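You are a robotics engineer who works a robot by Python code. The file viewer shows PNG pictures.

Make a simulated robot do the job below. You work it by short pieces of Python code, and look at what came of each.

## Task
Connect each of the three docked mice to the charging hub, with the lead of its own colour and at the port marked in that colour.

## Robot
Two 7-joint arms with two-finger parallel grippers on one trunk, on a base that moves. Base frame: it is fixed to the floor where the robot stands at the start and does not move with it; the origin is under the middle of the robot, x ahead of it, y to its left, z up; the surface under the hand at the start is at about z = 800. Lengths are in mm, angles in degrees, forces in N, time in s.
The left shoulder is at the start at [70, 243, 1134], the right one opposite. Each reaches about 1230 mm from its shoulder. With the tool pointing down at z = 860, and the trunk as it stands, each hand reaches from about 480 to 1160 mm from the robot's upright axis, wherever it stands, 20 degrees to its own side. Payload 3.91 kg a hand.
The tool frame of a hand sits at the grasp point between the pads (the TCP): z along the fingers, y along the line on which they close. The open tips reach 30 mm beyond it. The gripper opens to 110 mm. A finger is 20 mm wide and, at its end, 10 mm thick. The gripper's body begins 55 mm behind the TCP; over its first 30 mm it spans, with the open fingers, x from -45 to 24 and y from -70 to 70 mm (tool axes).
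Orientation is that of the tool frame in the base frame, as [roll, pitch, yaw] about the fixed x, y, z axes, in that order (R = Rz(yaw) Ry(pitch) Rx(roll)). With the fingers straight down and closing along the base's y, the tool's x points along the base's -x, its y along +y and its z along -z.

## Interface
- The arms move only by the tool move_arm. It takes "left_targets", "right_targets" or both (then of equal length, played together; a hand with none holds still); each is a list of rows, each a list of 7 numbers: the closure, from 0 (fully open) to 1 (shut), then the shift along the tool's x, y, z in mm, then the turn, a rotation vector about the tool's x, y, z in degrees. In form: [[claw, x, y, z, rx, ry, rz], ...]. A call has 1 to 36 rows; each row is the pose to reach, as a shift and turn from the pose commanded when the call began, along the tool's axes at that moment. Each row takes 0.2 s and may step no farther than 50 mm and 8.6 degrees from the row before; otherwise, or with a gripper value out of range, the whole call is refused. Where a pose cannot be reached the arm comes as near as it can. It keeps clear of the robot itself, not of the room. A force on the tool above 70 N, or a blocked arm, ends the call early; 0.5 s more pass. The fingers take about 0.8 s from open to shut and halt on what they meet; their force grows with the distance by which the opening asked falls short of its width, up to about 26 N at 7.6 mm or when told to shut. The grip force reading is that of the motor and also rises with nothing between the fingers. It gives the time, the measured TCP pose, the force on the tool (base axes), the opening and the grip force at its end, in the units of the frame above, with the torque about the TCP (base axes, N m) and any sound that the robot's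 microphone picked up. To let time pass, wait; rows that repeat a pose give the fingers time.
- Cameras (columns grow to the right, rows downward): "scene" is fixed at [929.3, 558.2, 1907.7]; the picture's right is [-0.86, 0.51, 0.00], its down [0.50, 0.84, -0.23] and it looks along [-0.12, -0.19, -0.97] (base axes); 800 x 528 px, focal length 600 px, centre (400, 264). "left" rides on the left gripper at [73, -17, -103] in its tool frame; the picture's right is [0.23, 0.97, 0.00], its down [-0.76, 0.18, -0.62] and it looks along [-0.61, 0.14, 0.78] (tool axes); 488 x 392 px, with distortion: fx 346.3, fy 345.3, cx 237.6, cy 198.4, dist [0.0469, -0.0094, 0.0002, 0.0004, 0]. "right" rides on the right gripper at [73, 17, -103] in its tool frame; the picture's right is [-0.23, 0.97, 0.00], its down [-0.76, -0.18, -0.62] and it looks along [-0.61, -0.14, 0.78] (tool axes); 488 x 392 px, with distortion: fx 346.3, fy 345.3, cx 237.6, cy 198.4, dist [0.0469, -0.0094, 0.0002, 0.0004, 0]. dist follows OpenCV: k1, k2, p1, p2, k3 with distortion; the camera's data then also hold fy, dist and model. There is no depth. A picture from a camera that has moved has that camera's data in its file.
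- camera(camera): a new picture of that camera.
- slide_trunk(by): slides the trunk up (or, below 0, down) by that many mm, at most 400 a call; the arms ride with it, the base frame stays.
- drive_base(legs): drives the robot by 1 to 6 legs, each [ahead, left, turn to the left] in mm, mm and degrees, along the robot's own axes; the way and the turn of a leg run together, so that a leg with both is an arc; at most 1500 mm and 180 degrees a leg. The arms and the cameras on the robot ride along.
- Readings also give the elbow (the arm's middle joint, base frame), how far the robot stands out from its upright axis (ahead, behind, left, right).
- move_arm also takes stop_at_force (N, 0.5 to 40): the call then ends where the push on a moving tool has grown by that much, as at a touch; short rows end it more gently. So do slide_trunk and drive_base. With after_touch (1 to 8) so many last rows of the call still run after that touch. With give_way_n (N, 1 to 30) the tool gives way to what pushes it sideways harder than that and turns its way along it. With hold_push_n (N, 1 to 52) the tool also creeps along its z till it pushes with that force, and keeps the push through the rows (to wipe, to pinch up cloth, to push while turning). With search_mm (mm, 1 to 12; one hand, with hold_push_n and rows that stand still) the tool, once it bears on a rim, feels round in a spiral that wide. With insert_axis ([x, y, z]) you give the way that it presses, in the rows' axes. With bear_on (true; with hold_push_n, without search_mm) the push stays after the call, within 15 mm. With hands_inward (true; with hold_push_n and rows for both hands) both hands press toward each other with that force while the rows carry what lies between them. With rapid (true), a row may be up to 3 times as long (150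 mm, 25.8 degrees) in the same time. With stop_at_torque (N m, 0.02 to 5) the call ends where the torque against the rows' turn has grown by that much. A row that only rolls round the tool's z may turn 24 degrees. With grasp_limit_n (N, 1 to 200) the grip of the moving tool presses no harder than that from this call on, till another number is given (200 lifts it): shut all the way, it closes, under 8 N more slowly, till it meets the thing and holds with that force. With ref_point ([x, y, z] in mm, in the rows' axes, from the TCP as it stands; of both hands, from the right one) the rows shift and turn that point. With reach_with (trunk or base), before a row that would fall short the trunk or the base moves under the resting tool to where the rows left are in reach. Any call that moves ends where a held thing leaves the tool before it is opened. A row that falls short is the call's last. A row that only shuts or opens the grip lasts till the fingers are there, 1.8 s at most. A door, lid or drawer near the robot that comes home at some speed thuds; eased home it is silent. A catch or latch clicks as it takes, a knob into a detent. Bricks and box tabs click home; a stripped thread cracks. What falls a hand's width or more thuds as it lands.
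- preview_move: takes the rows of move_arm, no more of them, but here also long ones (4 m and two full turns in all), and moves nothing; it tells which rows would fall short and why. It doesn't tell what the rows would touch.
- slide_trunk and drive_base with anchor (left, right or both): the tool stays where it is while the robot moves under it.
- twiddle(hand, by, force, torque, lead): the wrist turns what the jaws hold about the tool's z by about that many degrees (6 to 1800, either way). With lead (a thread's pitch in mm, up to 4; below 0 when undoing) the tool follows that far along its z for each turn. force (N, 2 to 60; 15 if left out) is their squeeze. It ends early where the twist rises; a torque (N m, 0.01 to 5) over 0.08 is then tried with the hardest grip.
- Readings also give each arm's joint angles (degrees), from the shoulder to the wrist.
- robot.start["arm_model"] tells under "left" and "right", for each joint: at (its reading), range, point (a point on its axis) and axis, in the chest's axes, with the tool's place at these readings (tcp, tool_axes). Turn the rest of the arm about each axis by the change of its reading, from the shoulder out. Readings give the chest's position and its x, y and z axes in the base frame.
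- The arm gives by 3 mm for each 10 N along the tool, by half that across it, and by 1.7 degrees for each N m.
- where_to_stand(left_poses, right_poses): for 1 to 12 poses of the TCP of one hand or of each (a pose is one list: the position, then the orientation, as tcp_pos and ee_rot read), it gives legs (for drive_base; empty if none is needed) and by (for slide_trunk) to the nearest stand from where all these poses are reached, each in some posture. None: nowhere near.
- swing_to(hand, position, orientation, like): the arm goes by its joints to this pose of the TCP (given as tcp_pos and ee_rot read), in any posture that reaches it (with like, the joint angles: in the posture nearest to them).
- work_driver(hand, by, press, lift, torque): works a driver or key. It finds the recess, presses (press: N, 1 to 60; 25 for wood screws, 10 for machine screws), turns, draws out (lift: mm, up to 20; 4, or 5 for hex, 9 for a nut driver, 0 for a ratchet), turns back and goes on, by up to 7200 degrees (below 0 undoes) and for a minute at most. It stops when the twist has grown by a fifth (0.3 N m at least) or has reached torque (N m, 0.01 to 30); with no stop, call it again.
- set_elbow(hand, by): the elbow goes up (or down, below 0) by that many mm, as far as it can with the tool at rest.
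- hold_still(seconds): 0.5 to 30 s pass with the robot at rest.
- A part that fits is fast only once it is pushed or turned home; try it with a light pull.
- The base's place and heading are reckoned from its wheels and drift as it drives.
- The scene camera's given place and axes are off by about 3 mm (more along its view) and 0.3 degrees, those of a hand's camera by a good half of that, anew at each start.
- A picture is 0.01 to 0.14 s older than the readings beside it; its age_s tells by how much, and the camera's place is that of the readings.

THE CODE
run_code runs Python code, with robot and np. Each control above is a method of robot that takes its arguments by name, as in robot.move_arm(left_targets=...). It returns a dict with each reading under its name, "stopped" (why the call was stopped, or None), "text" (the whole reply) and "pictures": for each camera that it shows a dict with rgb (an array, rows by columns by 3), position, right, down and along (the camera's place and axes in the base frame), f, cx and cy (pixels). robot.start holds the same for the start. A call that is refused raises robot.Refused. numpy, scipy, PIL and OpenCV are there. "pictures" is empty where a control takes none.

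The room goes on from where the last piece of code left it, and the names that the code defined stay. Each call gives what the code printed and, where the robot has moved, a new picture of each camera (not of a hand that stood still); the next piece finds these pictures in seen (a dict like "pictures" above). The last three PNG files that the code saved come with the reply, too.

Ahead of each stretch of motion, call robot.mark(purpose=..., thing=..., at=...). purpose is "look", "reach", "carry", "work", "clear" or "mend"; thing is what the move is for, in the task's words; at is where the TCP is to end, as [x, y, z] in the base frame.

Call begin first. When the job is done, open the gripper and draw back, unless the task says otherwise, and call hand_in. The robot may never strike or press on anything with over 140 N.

Request:
begin()

```text
The code runs in /workdir/runs/start0.
time_s: 0.0
left_tcp_pos: [550.4, 593.4, 1159.9]
left_ee_rot: [-180.0, -0.1, 180.0]
left_contact_force: [0.3, 0.6, -0.5]
left_wrist_torque: [-0.03, 0.03, -0.01]
left_opening: 110.1
left_grasp_force: 0.0
left_joint angles: [63.7, 86.5, -36.6, 114.7, 100.3, -115.0, 29.6]
left_elbow: [133.7, 780.5, 1136.5]
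right_tcp_pos: [634.9, -87.1, 1128.4]
right_ee_rot: [-179.9, -0.1, 180.0]
right_contact_force: [-0.3, -0.2, -0.1]
right_wrist_torque: [-0.01, 0.01, 0.01]
right_opening: 109.8
right_grasp_force: 0.0
right_joint angles: [97.7, 39.7, -76.8, 117.2, -76.5, 103.1, -100.3]
right_elbow: [503.0, -559.1, 1200.3]
trunk travel left (down, up): [-579.0, 361.0]
robot x, y, heading: [3.2, 3.3, 0.1]
stands out: [687.0, 270.0, 867.0, 643.0]
chest position: [8.9, 2.7, 1132.9]
chest axes: [[1.0, 0.0, -0.0075], [0.0, 1.0, -0.0028], [0.0075, 0.0028, 1.0]]
at 0 s; pictures: scene, right, left
```

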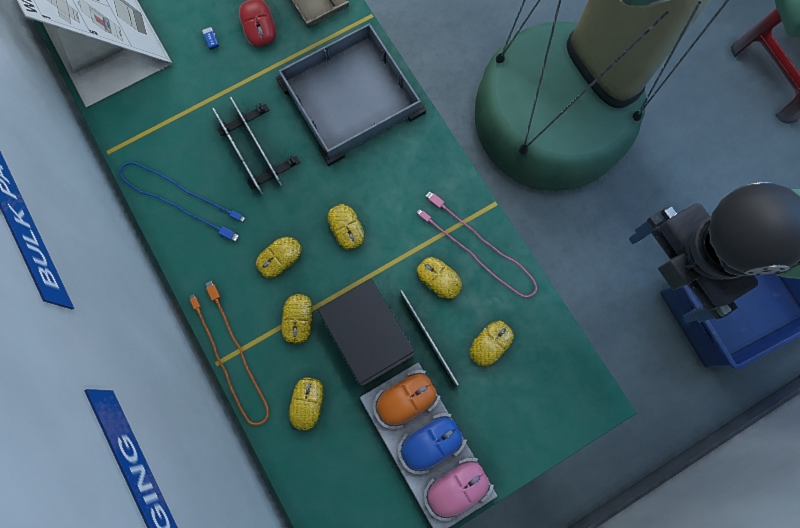

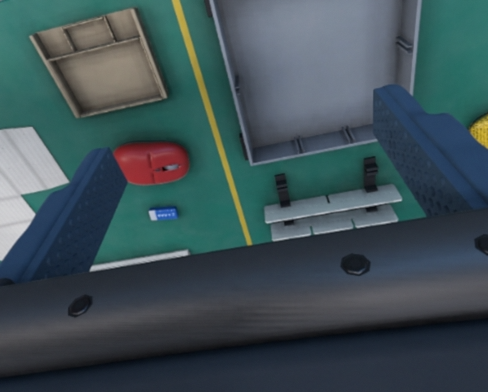

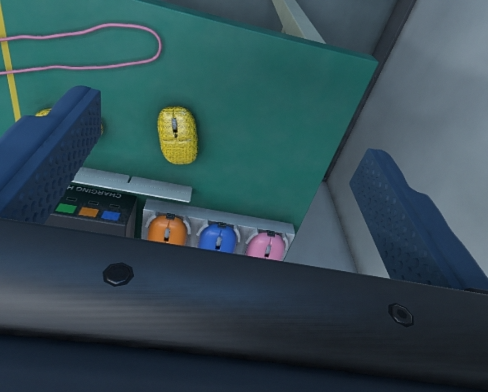

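```python
import numpy as np, cv2
from PIL import Image
S=robot.start
print(S.keys())
for k,v in S['pictures'].items():
    print(k,{a:(b if a!='rgb' else b.shape) for a,b in v.items()})
print(S['arm_model'])
def save(rgb,name,box=None,s=1):
    if box: rgb=rgb[box[1]:box[3],box[0]:box[2]]
    im=cv2.resize(rgb,None,fx=s,fy=s,interpolation=cv2.INTER_CUBIC)
    Image.fromarray(im).save(name)
save(S['pictures']['scene']['rgb'],'a.png',(280,170,560,528),4)
save(S['pictures']['scene']['rgb'],'b.png',(100,140,340,440),4)
save(S['pictures']['left']['rgb'],'c.png',(20,150,320,290),5)
```

```text
dict_keys(['stopped', 'text', 'time_s', 'left_tcp_pos', 'left_ee_rot', 'left_contact_force', 'left_wrist_torque', 'left_opening', 'left_grasp_force', 'left_joint angles', 'left_elbow', 'right_tcp_pos', 'right_ee_rot', 'right_contact_force', 'right_wrist_torque', 'right_opening', 'right_grasp_force', 'right_joint angles', 'right_elbow', 'trunk travel left (down, up)', 'robot x, y, heading', 'stands out', 'chest position', 'chest axes', 'pictures', 'arm_model'])
scene {'position': array([ 929.3,  558.2, 1907.7]), 'right': array([-0.8598,  0.5106,  0.    ]), 'down': array([ 0.4975,  0.8377, -0.2252]), 'along': array([-0.115 , -0.1937, -0.9743]), 'f': 599.7, 'cx': 400.0, 'cy': 264.0, 'age_s': 0.046, 'rgb': (528, 800, 3)}
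right {'position': array([ 561.8,  -70.4, 1231.2]), 'right': array([ 0.2282,  0.9736, -0.0016]), 'down': array([ 0.762 , -0.1775,  0.6228]), 'along': array([ 0.606 , -0.1433, -0.7824]), 'f': 346.3, 'cx': 237.6, 'cy': 198.4, 'fy': 345.3, 'dist': array([ 0.0469, -0.0094,  0.0002,  0.0004,  0.    ]), 'model': 'radial', 'age_s': 0.04, 'rgb': (392, 488, 3)}
left {'position': array([ 478.2,  578.1, 1262.9]), 'right': array([-2.257e-01,  9.743e-01, -1.000e-04]), 'down': array([0.7633, 0.1769, 0.6214]), 'along': array([ 0.6054,  0.1401, -0.7835]), 'f': 346.3, 'cx': 237.6, 'cy': 198.4, 'fy': 345.3, 'dist': array([ 0.0469, -0.0094,  0.0002,  0.0004,  0.    ]), 'model': 'radial', 'age_s': 0.045, 'rgb': (392, 488, 3)}
{'left': {'at': [63.71, 86.55, -36.57, 114.66, 100.28, -114.97, 29.62], 'range': [[-66.0, 170.0], [-23.0, 147.0], [-147.0, 147.0], [2.0, 144.0], [-164.0, 164.0], [-115.0, 115.0], [-172.0, 172.0]], 'point': [[61.5, 152.7, 1.6], [61.5, 239.3, 1.9], [70.3, 401.3, -1.9], [123.6, 777.8, 6.4], [264.1, 739.0, 81.5], [529.6, 586.2, 227.8], [530.4, 586.4, 172.8]], 'axis': [[0.0, -1.0, -0.0028], [0.4362, -0.0025, 0.8998], [-0.0541, -0.9983, 0.0235], [0.4615, -0.0459, -0.886], [-0.7822, 0.4502, -0.4307], [-0.4942, -0.8693, -0.011], [-0.0137, -0.0049, 0.9999]], 'slides': [False, False, False, False, False, False, False], 'tcp': [532.2, 587.1, 37.8], 'tool_axes': [[-0.9999, 0.0, -0.0137], [0.0, 1.0, 0.0049], [0.0137, 0.0049, -0.9999]]}, 'right': {'at': [97.69, 39.74, -76.77, 117.18, -76.5, 103.08, -100.33], 'range': [[-66.0, 170.0], [-23.0, 147.0], [-147.0, 147.0], [2.0, 144.0], [-164.0, 164.0], [-115.0, 115.0], [-172.0, 172.0]], 'point': [[61.5, -159.0, 0.8], [61.5, -245.7, 0.5], [185.0, -349.4, 17.8], [494.8, -563.8, 70.0], [557.3, -419.4, 116.1], [615.5, -94.4, 195.2], [616.3, -94.2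, 140.2]], 'axis': [[0.0, -1.0, -0.0028], [0.1413, 0.0028, -0.99], [0.7612, -0.6396, 0.1068], [-0.2824, -0.1786, 0.9425], [0.1716, 0.9573, 0.2328], [-0.9837, 0.1795, -0.013], [0.014, 0.0043, -0.9999]], 'slides': [False, False, False, False, False, False, False], 'tcp': [618.2, -93.6, 5.2], 'tool_axes': [[-0.9999, 0.0002, -0.014], [0.0001, 1.0, 0.0043], [0.014, 0.0043, -0.9999]]}}
at 0 s; pictures: a.png, b.png, c.png
```

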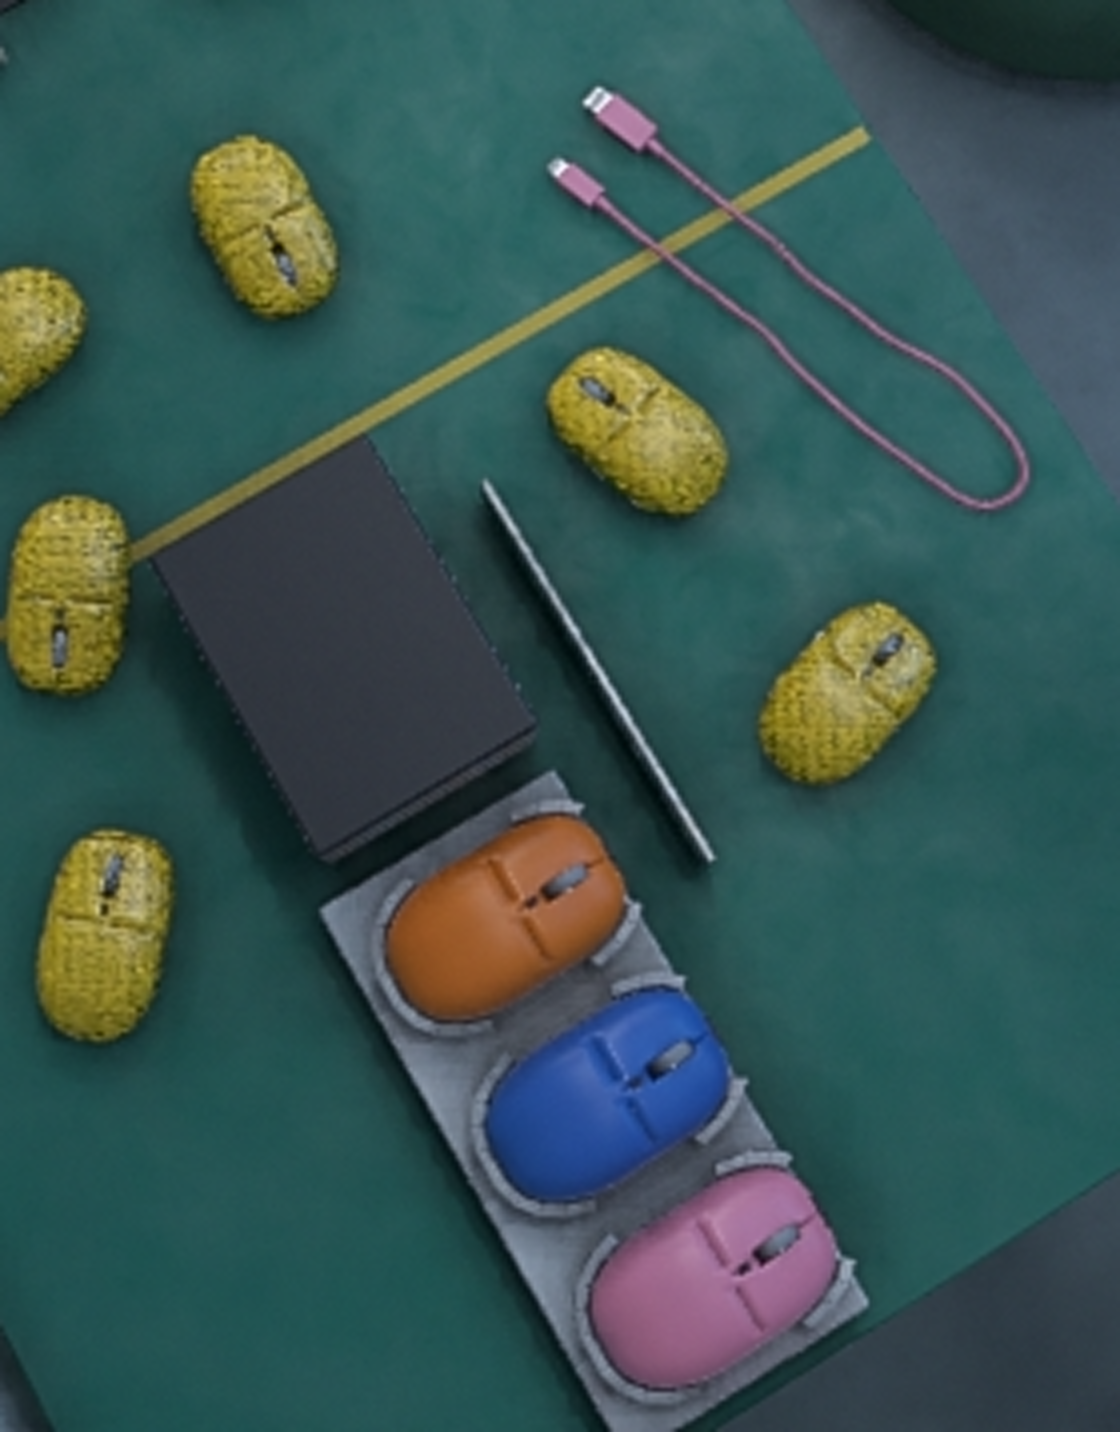

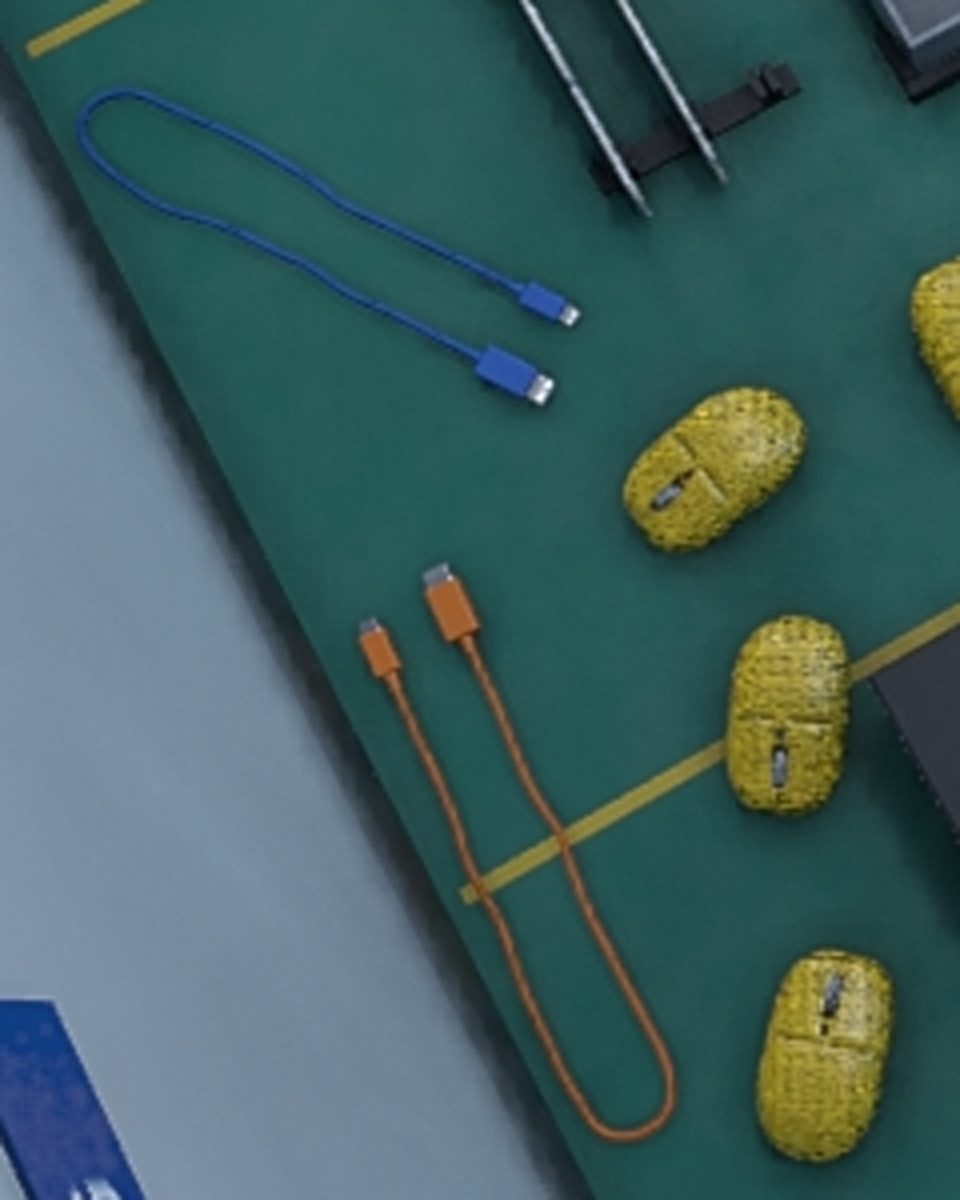

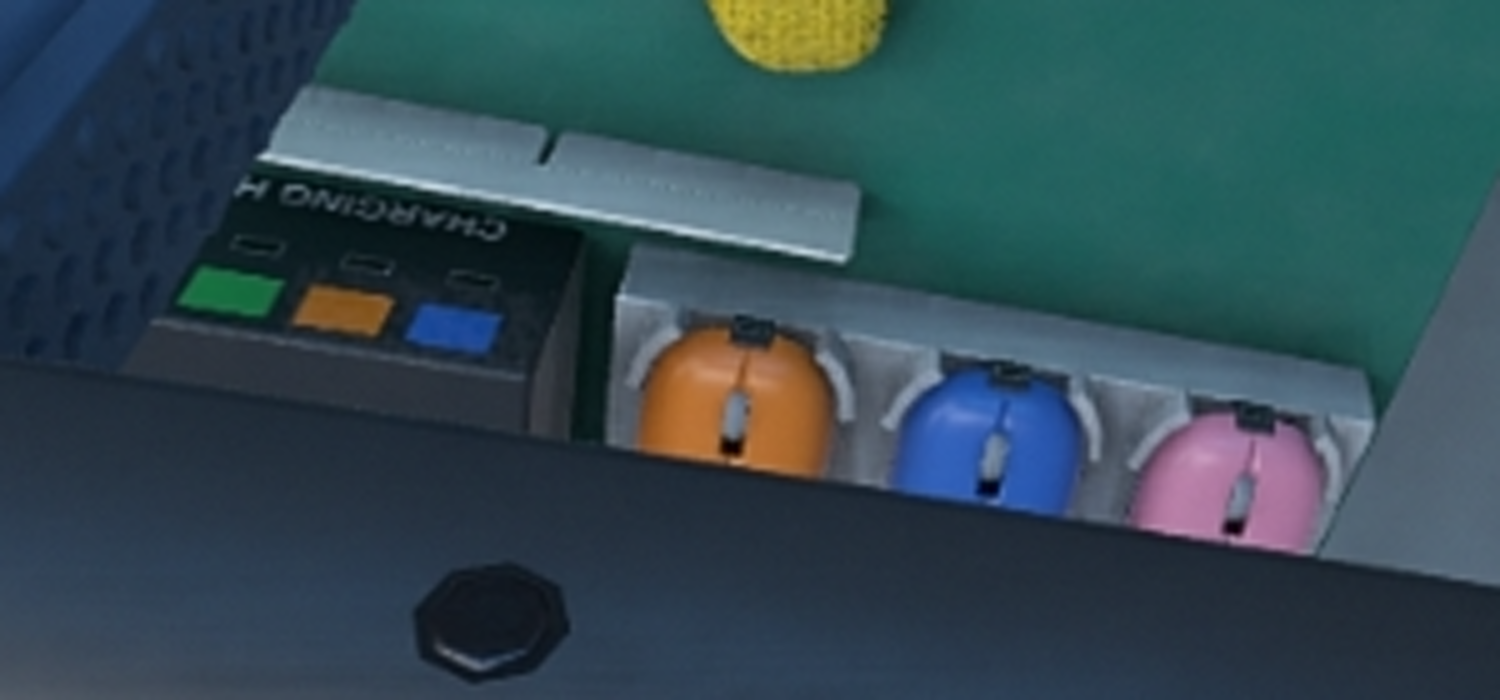

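```python
from scipy.spatial.transform import Rotation as Rot
def ray(c,u,v):
    if 'dist' in c:
        K=np.array([[c['f'],0,c['cx']],[0,c['fy'],c['cy']],[0,0,1]])
        p=cv2.undistortPoints(np.array([[[u,v]]],float),K,np.array(c['dist']))[0,0]
    else: p=((u-c['cx'])/c['f'],(v-c['cy'])/c['f'])
    d=c['along']+p[0]*c['right']+p[1]*c['down']
    return d/np.linalg.norm(d)
def onz(c,u,v,z):
    d=ray(c,u,v); return c['position']+d*(z-c['position'][2])/d[2]
def onpl(c,u,v,p0,n):
    d=ray(c,u,v); n=np.array(n,float); return c['position']+d*((np.array(p0)-c['position'])@n)/(d@n)
def proj(c,P):
    P=np.asarray(P,float); q=P-c['position']
    x=q@c['right']/(q@c['along']); y=q@c['down']/(q@c['along'])
    if 'dist' in c:
        k1,k2,p1,p2,k3=c['dist']; r2=x*x+y*y; g=1+k1*r2+k2*r2*r2
        x,y=x*g+2*p1*x*y+p2*(r2+2*x*x), y*g+p1*(r2+2*y*y)+2*p2*x*y
        return np.stack([c['cx']+c['f']*x,c['cy']+c['fy']*y],-1)
    return np.stack([c['cx']+c['f']*x,c['cy']+c['f']*y],-1)
def tri(*obs):
    A=np.zeros((3,3));b=np.zeros(3)
    for c,u,v in obs:
        d=ray(c,u,v);M=np.eye(3)-np.outer(d,d);A+=M;b+=M@c['position']
    P=np.linalg.solve(A,b)
    return P,[float(np.linalg.norm(np.cross(P-c['position'],ray(c,u,v)))) for c,u,v in obs]
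def ortho(c,z,xr,yr,s,name=None,grid=50):
    # top view: up = +x, left = +y
    xs=np.arange(xr[1],xr[0],-1/s); ys=np.arange(yr[1],yr[0],-1/s)
    X,Y=np.meshgrid(xs,ys,indexing='ij')
    uv=proj(c,np.stack([X,Y,np.full_like(X,z)],-1)).astype(np.float32)
    im=cv2.remap(c['rgb'],uv[...,0],uv[...,1],cv2.INTER_CUBIC)
    im=np.ascontiguousarray(im)
    if grid:
      for x in np.arange(np.ceil(xr[0]/grid)*grid,xr[1],grid):
        r=int((xr[1]-x)*s); cv2.line(im,(0,r),(12,r),(255,255,255),1); cv2.putText(im,str(int(x)),(14,r+4),0,0.4,(255,255,255),1)
        for y in np.arange(np.ceil(yr[0]/grid)*grid,yr[1],grid):
            cv2.drawMarker(im,(int((yr[1]-y)*s),r),(255,255,255),0,5,1)
      for y in np.arange(np.ceil(yr[0]/grid)*grid,yr[1],grid):
        q=int((yr[1]-y)*s); cv2.putText(im,str(int(y)),(q-12,12),0,0.4,(255,255,255),1)
    if name: Image.fromarray(im).save(name)
    return im
sc=S['pictures']['scene']; L0=S['pictures']['left']; R0=S['pictures']['right']
ortho(sc,800,(400,1300),(-300,950),1.2,'a.png')
np.set_printoptions(precision=1,suppress=True)
def sA(u,v): return (sc,280+(u+.5)/4-.5,170+(v+.5)/4-.5)
def lC(u,v): return (L0,20+(u+.5)/5-.5,150+(v+.5)/5-.5)
print('plate top end',tri(sA(712,858),lC(848,262)))
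print('hub top corner',tri(sA(535,722),lC(526,378)))
print('dock top corner',tri(sA(555,772),lC(617,294)))
print('dock top corner2',tri(sA(868,1302),lC(1372,424)))
print('wheel or',tri(sA(565,881),lC(737,410)))
print('wheel bl',tri(sA(672,1058),lC(995,455)))
print('wheel pk',tri(sA(778,1242),lC(1241,492)))
print('table corner',tri((sc,636,413),(L0,377,59)))
```

```text
plate top end (array([826.9, 581.8, 842.7]), [0.560698591127264, 0.5606985911273478])
hub top corner (array([865. , 493.9, 877.3]), [0.8149922564534628, 0.8149922564533394])
dock top corner (array([865.7, 513. , 832.5]), [2.4090143986693846, 2.409014398669362])
dock top corner2 (array([867.2, 770.5, 831.4]), [2.138917904482628, 2.13891790448253])
wheel or (array([887.4, 556.5, 854.1]), [1.6187921424197902, 1.618792142419707])
wheel bl (array([886.7, 642. , 856.3]), [1.7171066911038366, 1.7171066911038586])
wheel pk (array([887.7, 727.4, 853.8]), [1.8245800110309445, 1.8245800110307884])
table corner (array([573.9, 788.7, 793.2]), [2.675438972337465, 2.675438972337378])
at 0 s; pictures: a.png
```

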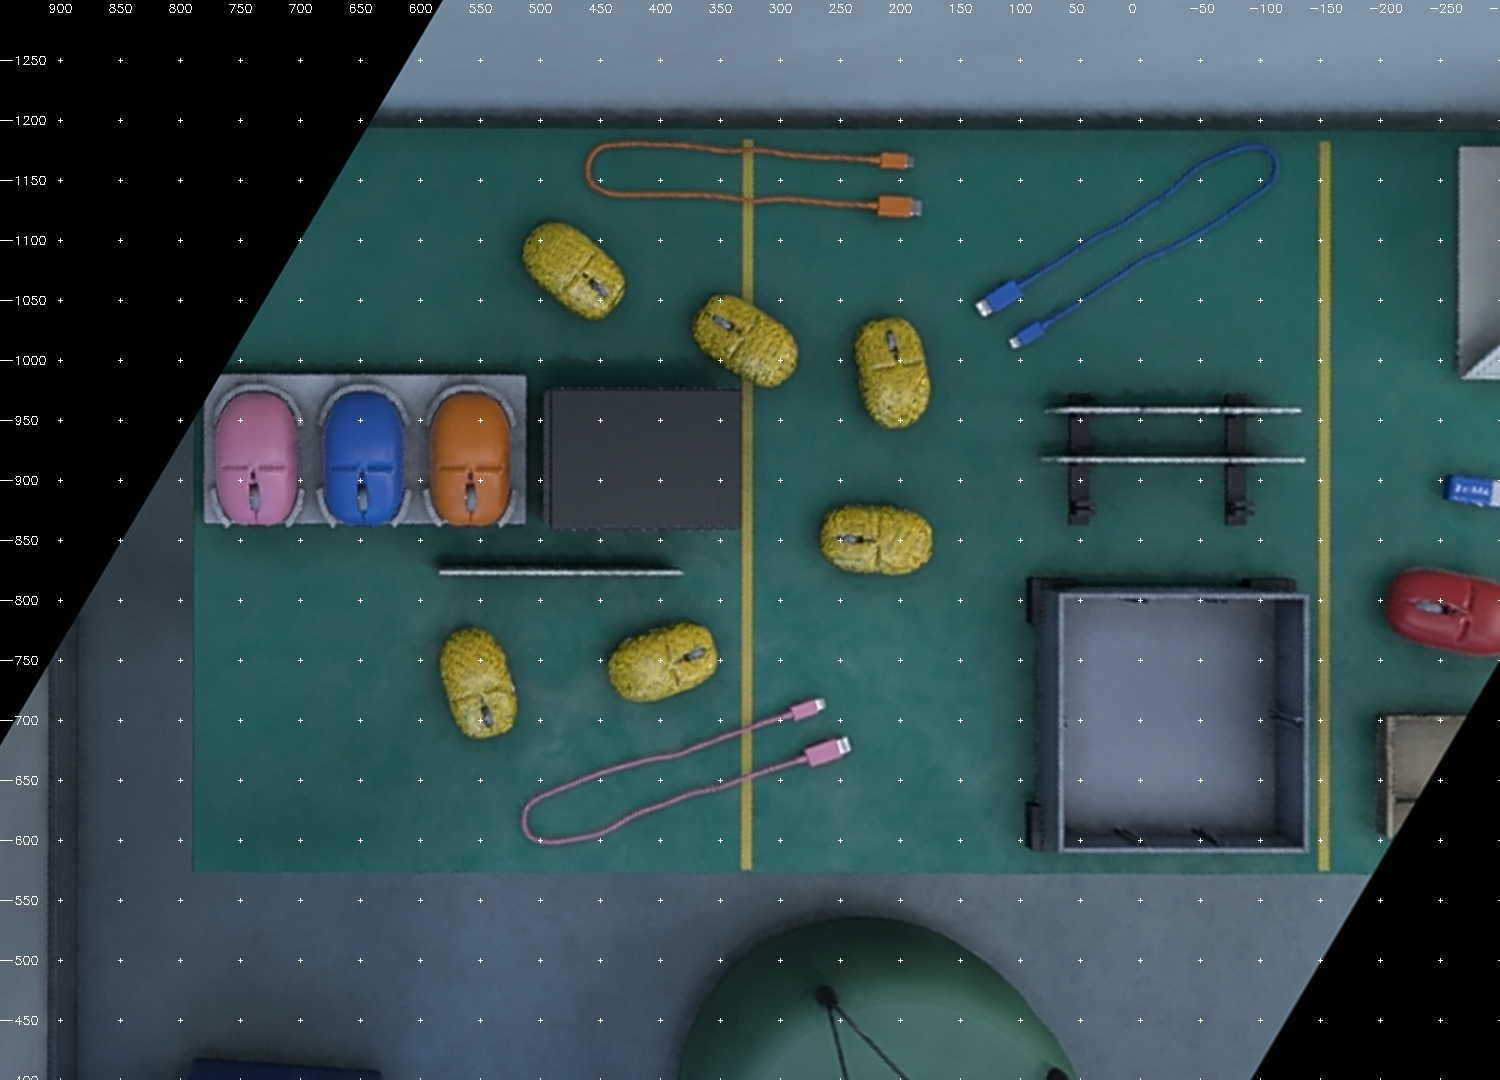

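```python
for n,p in dict(g=(257,245),o=(367,264),b=(474,281),lab=(452,328),mo=(752,328),mb=(1009,372),mp=(1254,416),hubbot=(585,230),dockbot=(632,246),dockbot2=(1366,370),docktop=(617,294),hubtop=(526,378)).items():
    print(n,onpl(*lC(*p),[865,0,0],[1,0,0]))
for n,p in dict(pb=(860,183),pt=(848,262),pb2=(305,87),slot=(553,130),slot2=(543,163)).items():
    print(n,onpl(*lC(*p),[826,0,0],[1,0,0]))
def stack(cam,n=8):
    ps=[robot.camera(camera=cam) for i in range(n)]
    c=dict(ps[-1]['pictures'][cam]); c['rgb']=np.mean([p['pictures'][cam]['rgb'].astype(float) for p in ps],0).round().astype(np.uint8)
    return c
sc=stack('scene'); L0=stack('left'); R0=stack('right')
save(L0['rgb'],'a.png',None,3); save(R0['rgb'],'b.png',None,3); save(sc['rgb'],'c.png',None,2)
```

```text
g [865.  402.4 838.3]
o [865.  435.  838.6]
b [865.  467.3 838.2]
lab [865.  467.  860.9]
mo [865.  554.9 838.4]
mb [865.  640.  838.8]
mp [865.  724.5 840. ]
hubbot [865.  494.  804.1]
dockbot [865.  510.3 808.1]
dockbot2 [865.  768.7 806.1]
docktop [865.  510.7 833.1]
hubtop [865.  493.1 877.2]
pb [826.  580.7 802.5]
pt [826.  581.3 843.8]
pb2 [826.  407.1 805.3]
slot [826.  482.1 804.1]
slot2 [826.  483.3 821.9]
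at 0 s; pictures: a.png, b.png, c.png
```

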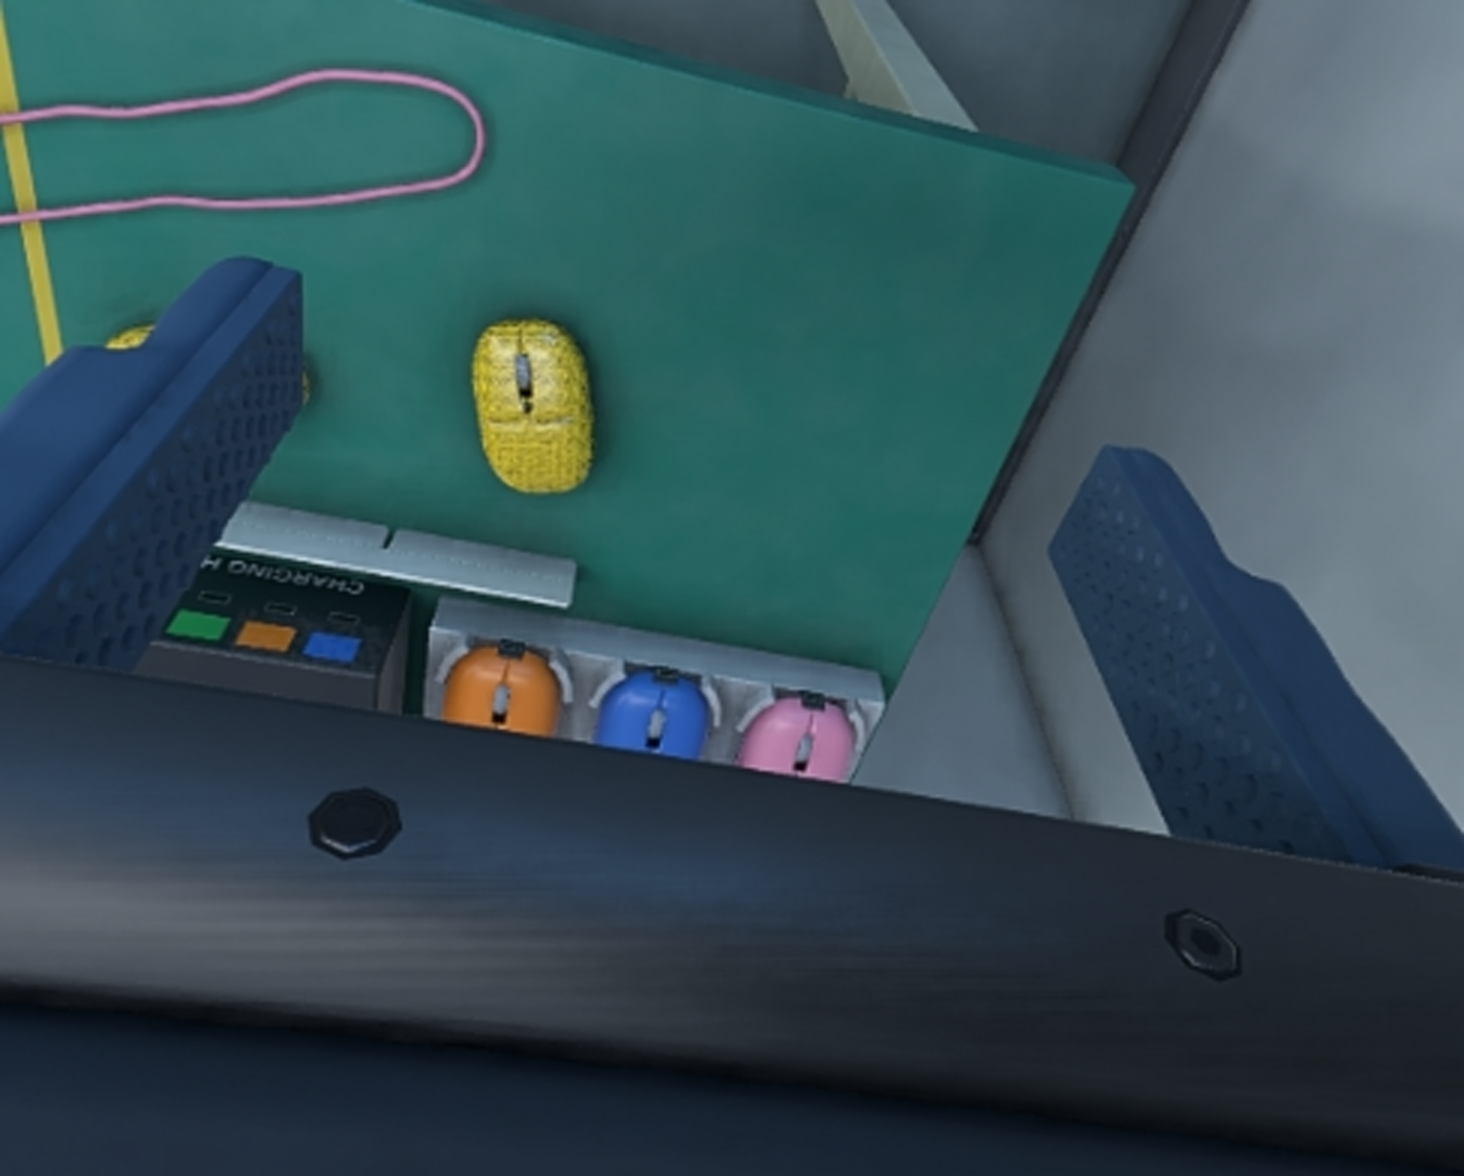

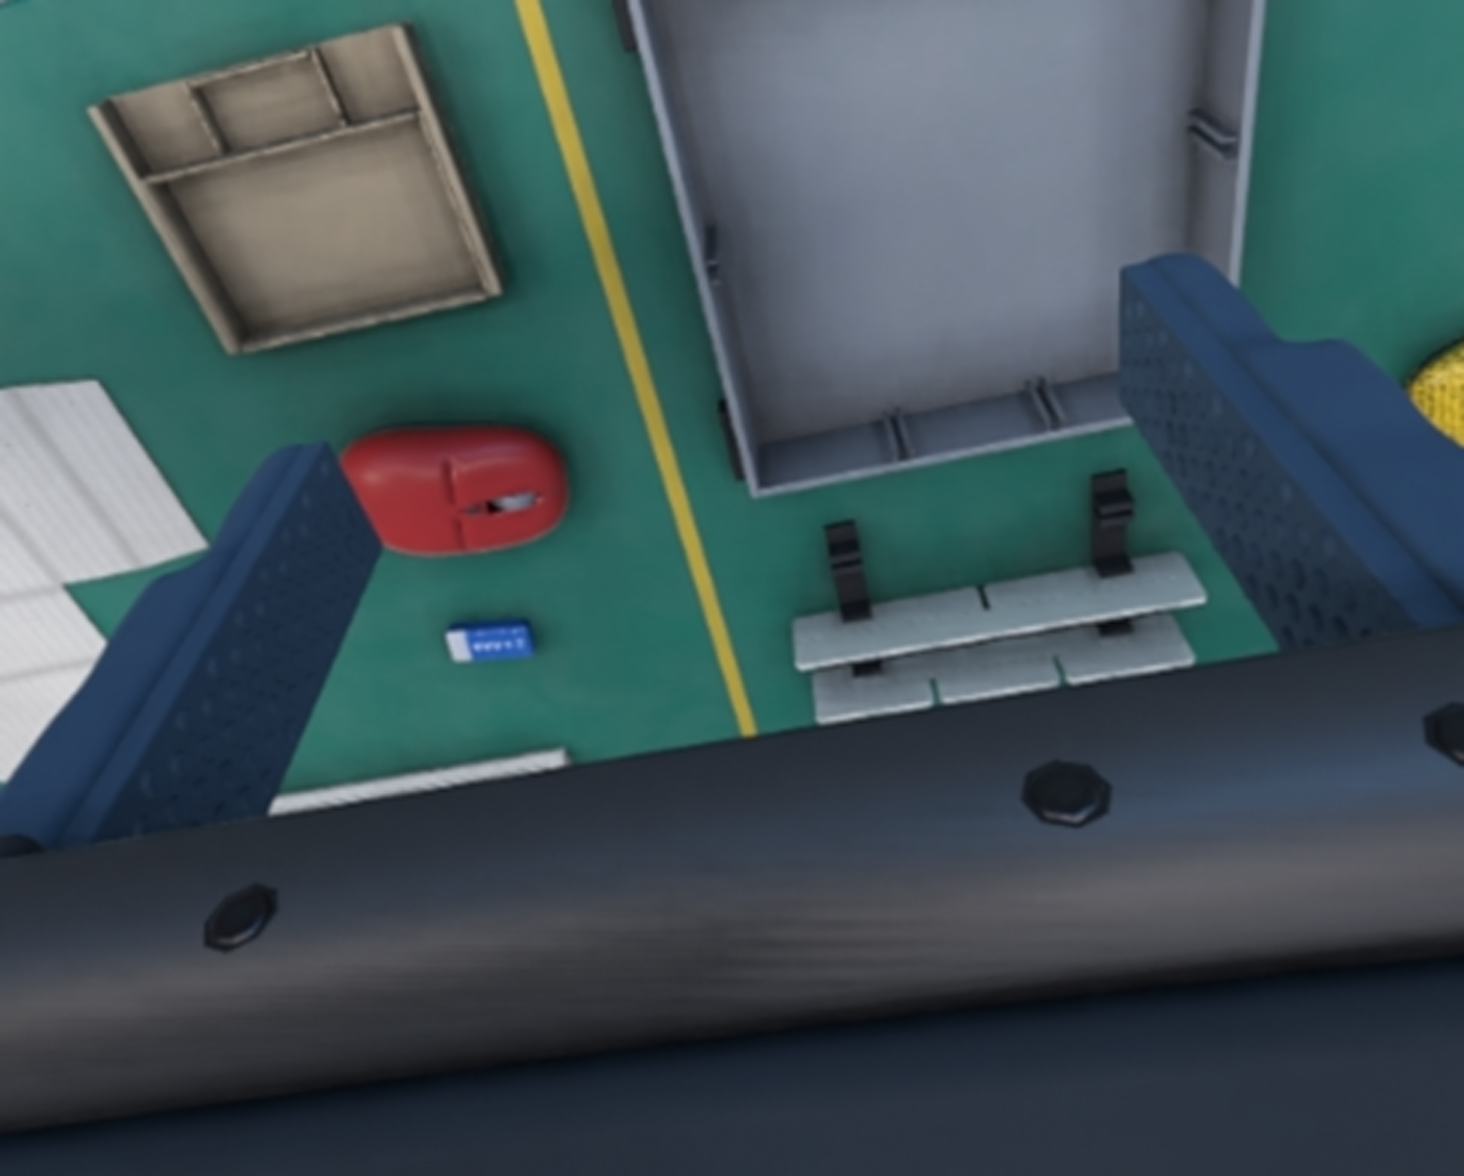

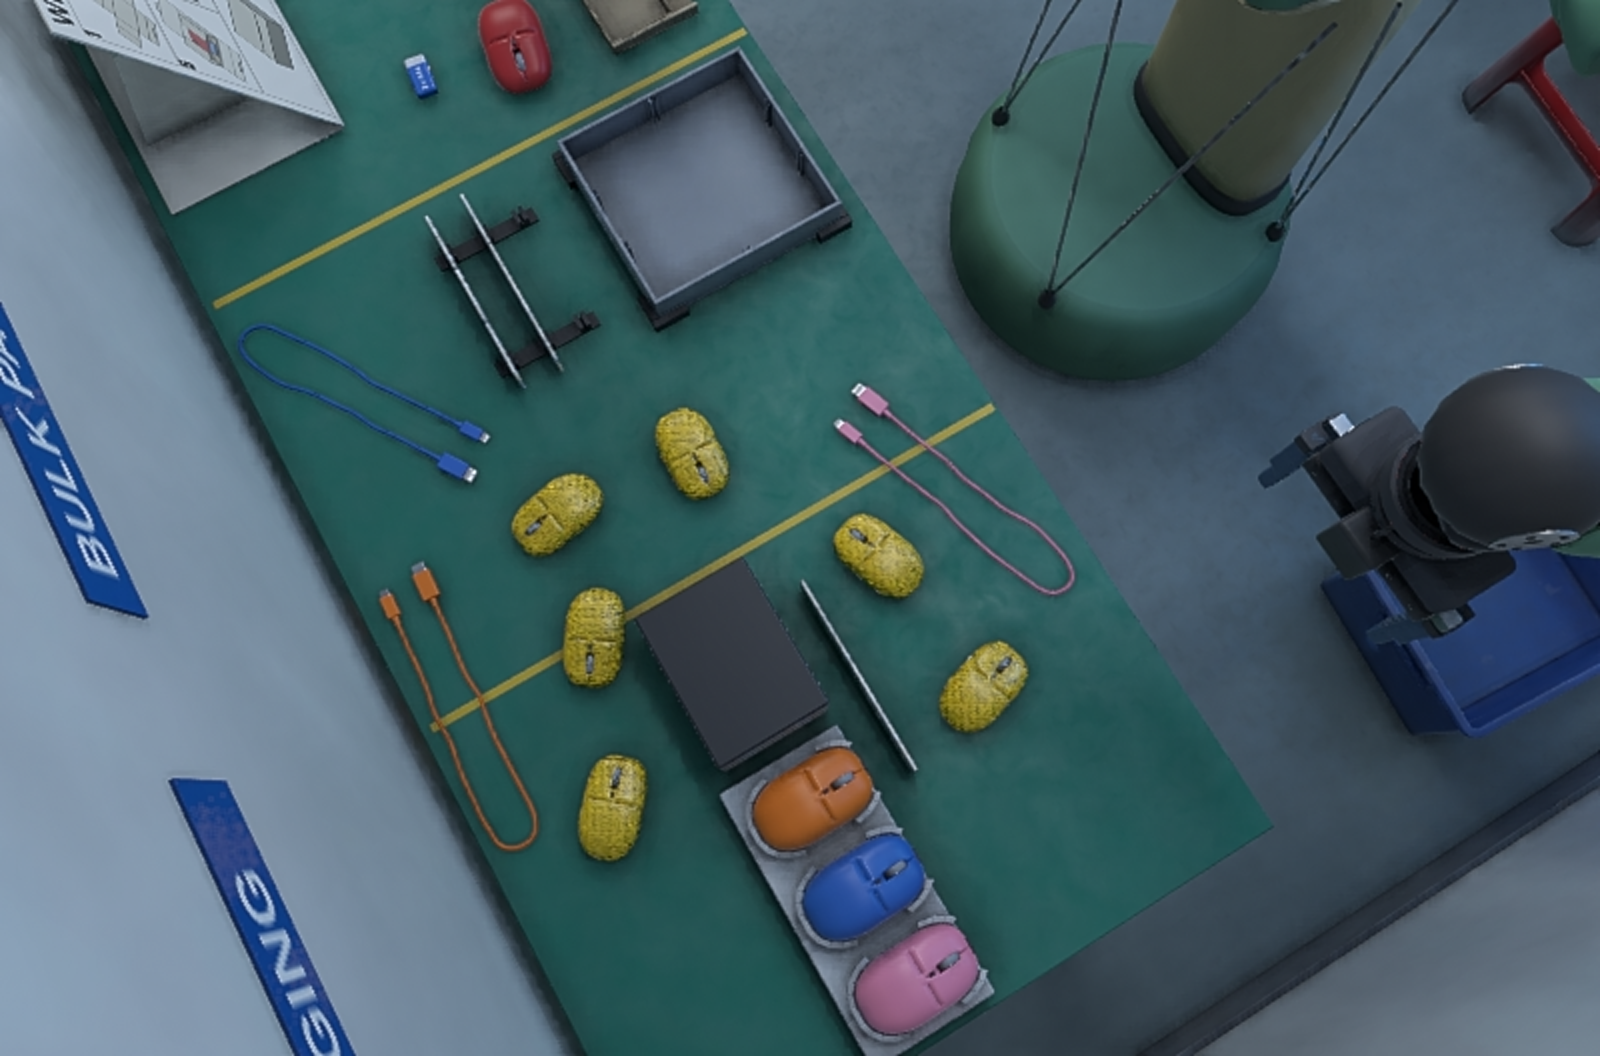

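```python
AM=S['arm_model']
def fk(side,q,full=False):
    m=AM[side]; R=np.eye(3); t=np.zeros(3); pts=[];axs=[]
    for i in range(7):
        a=np.array(m['axis'][i]);a=a/np.linalg.norm(a);p=np.array(m['point'][i])
        pts.append(R@p+t);axs.append(R@a)
        Ri=Rot.from_rotvec(a*np.radians(q[i]-m['at'][i])).as_matrix()
        t=R@(p-Ri@p)+t; R=R@Ri
    P=R@np.array(m['tcp'])+t; Rt=R@np.array(m['tool_axes']).T
    return (P,Rt,np.array(pts),np.array(axs)) if full else (P,Rt)
def ik(side,P,Rt,q0,it=60):
    q=np.array(q0,float); rg=np.array(AM[side]['range'])
    for k in range(it):
        p,R,pts,axs=fk(side,q,True)
        e=np.r_[(P-p)/300,Rot.from_matrix(Rt@R.T).as_rotvec()]
        J=np.array([np.r_[np.cross(axs[i],p-pts[i])/300,axs[i]] for i in range(7)]).T
        Ji=J.T@np.linalg.inv(J@J.T+1e-3*np.eye(6))
        mid=rg.mean(1);hw=(rg[:,1]-rg[:,0])/2
        g=-((q-mid)/hw)**5*0.1
        dq=Ji@e+(np.eye(7)-Ji@J)@g*(k<it-10)
        dq=dq*min(1,0.3/np.abs(dq).max())
        q=np.clip(q+np.degrees(dq),rg[:,0],rg[:,1])
    p,R=fk(side,q)
    return q,np.linalg.norm(P-p),np.degrees(Rot.from_matrix(Rt@R.T).magnitude())
RD=np.diag([-1.,1,-1])
def Rz(a): return Rot.from_euler('z',a,degrees=True).as_matrix()
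def Rx(a): return Rot.from_euler('x',a,degrees=True).as_matrix()
def Ry(a): return Rot.from_euler('y',a,degrees=True).as_matrix()
def Rh(h): return Rz(h)@RD   # fingers down, plug heading h
def test(side,base,poses):
    q=np.array(AM[side]['at']); B=Rz(base[2]); c=np.array([base[0]+6,base[1],1133])
    p,R=fk(side,q); h=0
    for n,(P,H) in poses:
        Pc=B.T@(np.array(P)-c); Hc=H-base[2]
        for s in np.linspace(0,1,8)[1:]:
            q,e1,e2=ik(side,p+(Pc-p)*s,Rh(h+(Hc-h)*s),q,20)
        p=Pc;h=Hc
        el=B@fk(side,q,True)[2][3]+c
        print(f'{n:8s}',q.round(0),round(e1,1),round(e2,1),'elbow',el.round(0))
RP=[('pinkA',((675,262,832),-72)),('hubP',((840,370,865),0)),('pinkC',((710,277,832),-72)),('mP',((840,725,865),0)),('orA',((1128,205,832),-92)),('hubO',((840,435,865),0)),('orC',((1130,200,832),-92)),('mO',((840,555,865),0)),('blA',((1053,115,832),120)),('hubB',((840,467,865),0)),('blC',((1022,92,832),120)),('mB',((840,640,865),0))]
for base in [(170,200,0)]:
    print(base);test('right',base,RP);print();test('left',base,[('div',((826,565,855),-90))]+RP)
for u,v in [(662,291),(705,366),(728,366),(800,342),(800,350),(660,400)]:
    print(u,v,onz(sc,u,v,0),onz(sc,u,v,200))
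print(onz(sc,575,528,0),onz(sc,800,380,0))
```

```text
(170, 200, 0)
pinkA    [  91.   22. -106.  125.  -97.   77.   -5.] 0.0 0.0 elbow [ 751. -219. 1139.]
hubP     [  92.   11. -102.   98.  -89.   79.  -93.] 0.0 0.0 elbow [ 775. -117. 1151.]
pinkC    [  90.   21. -104.  120.  -96.   78.   -8.] 0.0 0.0 elbow [ 754. -210. 1130.]
mP       [  86.  -23.  -96.   49.  -90.   85. -102.] 92.5 5.4 elbow [ 719.  200. 1097.]
orA      [ 87.  14. -99.  62. -88.  81. -40.] 0.0 0.0 elbow [ 771. -137. 1101.]
hubO     [  91.    5. -100.   92.  -89.   80.  -93.] 0.0 0.0 elbow [ 779.  -54. 1141.]
orC      [ 87.  14. -99.  61. -87.  80. -40.] 0.0 0.0 elbow [ 771. -139. 1104.]
mO       [ 90.  -8. -99.  78. -88.  81. -94.] 0.0 0.0 elbow [ 768.   65. 1130.]
blA      [  88.   27. -100.   81.  -90.   79. -172.] 0.5 73.9 elbow [ 735. -260. 1113.]
hubB     [  91.    1. -100.   89.  -88.   80.  -93.] 0.0 0.0 elbow [ 779.  -23. 1140.]
blC      [  89.   31. -101.   87.  -90.   78. -172.] 0.4 71.7 elbow [ 719. -294. 1122.]
mB       [ 89. -18. -98.  65. -87.  82. -97.] 0.0 0.0 elbow [ 741.  154. 1120.]

div      [ 67.  66. -74. 117.  80. -90. -41.] 0.0 0.0 elbow [ 473.  920. 1051.]
pinkA    [ 78.  40. -93. 133.  76. -88.  21.] 0.0 0.0 elbow [ 665.  762. 1048.]
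hubP     [ 85.  48. -93. 116.  84. -85.  68.] 0.0 0.0 elbow [ 623.  819. 1102.]
pinkC    [ 84.  42. -99. 129.  79. -83.  17.] 0.0 0.0 elbow [ 664.  771. 1091.]
mP       [ 80.  76. -88. 108.  86. -84.  32.] 0.0 0.0 elbow [ 399.  956. 1110.]
orA      [ 83.  15. -91.  63.  86. -85. -44.] 0.0 0.0 elbow [ 765.  546. 1073.]
hubO     [ 84.  55. -92. 117.  84. -85.  63.] 0.0 0.0 elbow [ 579.  859. 1101.]
orC      [ 84.  15. -92.  62.  87. -84. -45.] 0.0 0.0 elbow [ 767.  540. 1078.]
mO       [ 83.  65. -91. 115.  84. -85.  51.] 0.0 0.0 elbow [ 496.  915. 1105.]
blA      [ 77.  13. -82.  72.  77. -91. 172.] 0.0 6.5 elbow [ 762.  522. 1024.]
hubB     [ 84.  58. -92. 117.  84. -85.  60.] 0.0 0.0 elbow [ 556.  877. 1103.]
blC      [ 74.  12. -78.  76.  73. -94. 172.] 0.1 9.9 elbow [756. 515. 996.]
mB       [ 80.  71. -88. 113.  85. -85.  41.] 0.0 0.0 elbow [ 442.  940. 1103.]
662 291 [ 21.9 688.2   0. ] [117.1 674.6 200. ]
705 366 [ 48.2 950.9   0. ] [140.6 909.8 200. ]
728 366 [-13.9 987.8   0. ] [ 85.  942.8 200. ]
800 342 [-256.4 1044.5    0. ] [-132.1  993.5  200. ]
800 350 [-240.3 1064.2    0. ] [-117.7 1011.2  200. ]
660 400 [231.7 963.1   0. ] [304.9 920.7 200. ]
[ 668.2 1134.1    0. ] [-180.7 1137.2    0. ]
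at 0 s; pictures: none, as the robot has not moved
```

```python
for base in [(230,160,15),(200,150,20)]:
    print(base);test('right',base,[('div',((826,410,855),90)),('wait',((760,-100,1000),45)),('div2',((790,430,855),90))]);print();test('left',base,RP)
```

```text
(230, 160, 15)
div      [  92.   20. -102.  108.  -92.   79. -167.] 0.0 0.0 elbow [ 901.  -75. 1145.]
wait     [ 100.   86.  -92.  142.  -83.   95. -153.] 0.0 0.0 elbow [ 570. -561. 1144.]
div2     [  91.   17. -102.  110.  -92.   79. -163.] 0.0 0.0 elbow [ 901.  -48. 1142.]

pinkA    [ 79.  30. -95. 134.  76. -89.  17.] 0.0 0.0 elbow [ 634.  760. 1043.]
hubP     [ 87.  36. -96. 116.  85. -84.  65.] 0.0 0.0 elbow [ 600.  806. 1111.]
pinkC    [  87.   30. -102.  130.   79.  -81.   14.] 0.0 0.0 elbow [ 639.  766. 1103.]
mP       [ 84.  63. -92. 105.  86. -84.  28.] 0.0 0.0 elbow [ 385.  927. 1109.]
orA      [ 84.   3. -93.  63.  86. -84. -46.] 0.0 0.0 elbow [ 757.  536. 1076.]
hubO     [ 86.  42. -95. 116.  85. -84.  59.] 0.0 0.0 elbow [ 555.  843. 1109.]
orC      [ 84.   2. -94.  63.  87. -84. -46.] 0.0 0.0 elbow [ 758.  530. 1080.]
mO       [ 86.  52. -94. 114.  85. -84.  47.] 0.0 0.0 elbow [ 474.  892. 1108.]
blA      [ 78.   1. -87.  74.  78. -90. 172.] 0.0 5.5 elbow [ 754.  517. 1032.]
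hubB     [ 87.  45. -96. 116.  85. -84.  56.] 0.0 0.0 elbow [ 533.  858. 1113.]
blC      [ 75.   0. -83.  78.  74. -93. 172.] 0.1 9.0 elbow [ 749.  511. 1004.]
mB       [ 85.  58. -93. 111.  85. -84.  38.] 0.0 0.0 elbow [ 424.  914. 1107.]
(200, 150, 20)
div      [  91.   26. -102.  107.  -92.   79. -168.] 0.0 0.0 elbow [ 889.  -77. 1141.]
wait     [  98.   90.  -90.  141.  -83.   96. -154.] 0.0 0.0 elbow [ 563. -557. 1137.]
div2     [  91.   23. -101.  109.  -93.   80. -164.] 0.0 0.0 elbow [ 890.  -52. 1135.]

pinkA    [ 81.  25. -96. 128.  78. -87.  11.] 0.0 0.0 elbow [ 582.  753. 1055.]
hubP     [ 88.  29. -96. 109.  86. -83.  60.] 0.0 0.0 elbow [ 562.  782. 1115.]
pinkC    [  87.   25. -101.  124.   81.  -81.    8.] 0.0 0.0 elbow [ 587.  755. 1108.]
mP       [ 86.  53. -93.  98.  87. -84.  25.] 0.0 0.0 elbow [ 375.  902. 1110.]
orA      [ 83.  -7. -92.  51.  86. -84. -54.] 0.0 0.0 elbow [ 714.  481. 1073.]
hubO     [ 87.  35. -95. 109.  85. -84.  54.] 0.0 0.0 elbow [ 522.  818. 1109.]
orC      [ 83.  -8. -93.  50.  87. -84. -54.] 0.0 0.0 elbow [ 715.  475. 1074.]
mO       [ 86.  44. -94. 107.  86. -84.  43.] 0.0 0.0 elbow [ 451.  866. 1107.]
blA      [ 82.  -7. -91.  64.  83. -86. 171.] 0.0 0.0 elbow [ 712.  480. 1061.]
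hubB     [ 88.  37. -97. 109.  86. -83.  52.] 0.0 0.0 elbow [ 503.  832. 1118.]
blC      [ 81.  -7. -90.  69.  81. -87. 172.] 0.0 3.6 elbow [ 710.  483. 1051.]
mB       [ 87.  49. -95. 103.  87. -84.  34.] 0.0 0.0 elbow [ 409.  888. 1113.]
at 0 s; pictures: none, as the robot has not moved
```

```python
sc0=sc
robot.mark(purpose="reach",thing="divider in front of the charging hub",at=[845,260,1128])
r=robot.drive_base(legs=[[215,140,18]])
print(r['text'])
a=ortho(sc0,806,(650,740),(225,315),6,grid=10);b=ortho(sc0,806,(1100,1190),(160,250),6,grid=10);c=ortho(sc0,806,(990,1080),(60,150),6,grid=10)
Image.fromarray(np.hstack([a,b,c])).save('a.png')
```

```text
time_s: 2.9
left_tcp_pos: [532.7, 904.6, 1157.5]
left_ee_rot: [-179.9, -0.2, -162.4]
left_contact_force: [0.6, 0.2, 0.0]
left_wrist_torque: [0.0, 0.0, -0.03]
left_opening: 110.1
left_grasp_force: 0.1
left_joint angles: [63.7, 86.5, -36.6, 114.6, 100.4, -115.0, 29.6]
left_elbow: [77.9, 956.9, 1136.3]
right_tcp_pos: [820.5, 278.7, 1127.2]
right_ee_rot: [-179.8, -0.2, -162.5]
right_contact_force: [-0.2, -0.3, 0.3]
right_wrist_torque: [-0.03, -0.03, 0.0]
right_opening: 109.8
right_grasp_force: 0.1
right_joint angles: [97.7, 39.7, -76.8, 117.1, -76.5, 103.2, -100.3]
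right_elbow: [834.6, -209.4, 1202.8]
trunk travel left (down, up): [-579.0, 361.0]
robot x, y, heading: [186.6, 168.4, 17.4]
stands out: [688.0, 270.0, 867.0, 642.0]
chest position: [195.2, 177.5, 1132.3]
chest axes: [[0.9536, 0.3009, -0.008], [-0.3009, 0.9536, -0.0031], [0.0067, 0.0054, 1.0]]
at 3 s; pictures: scene, right, left, a.png
```

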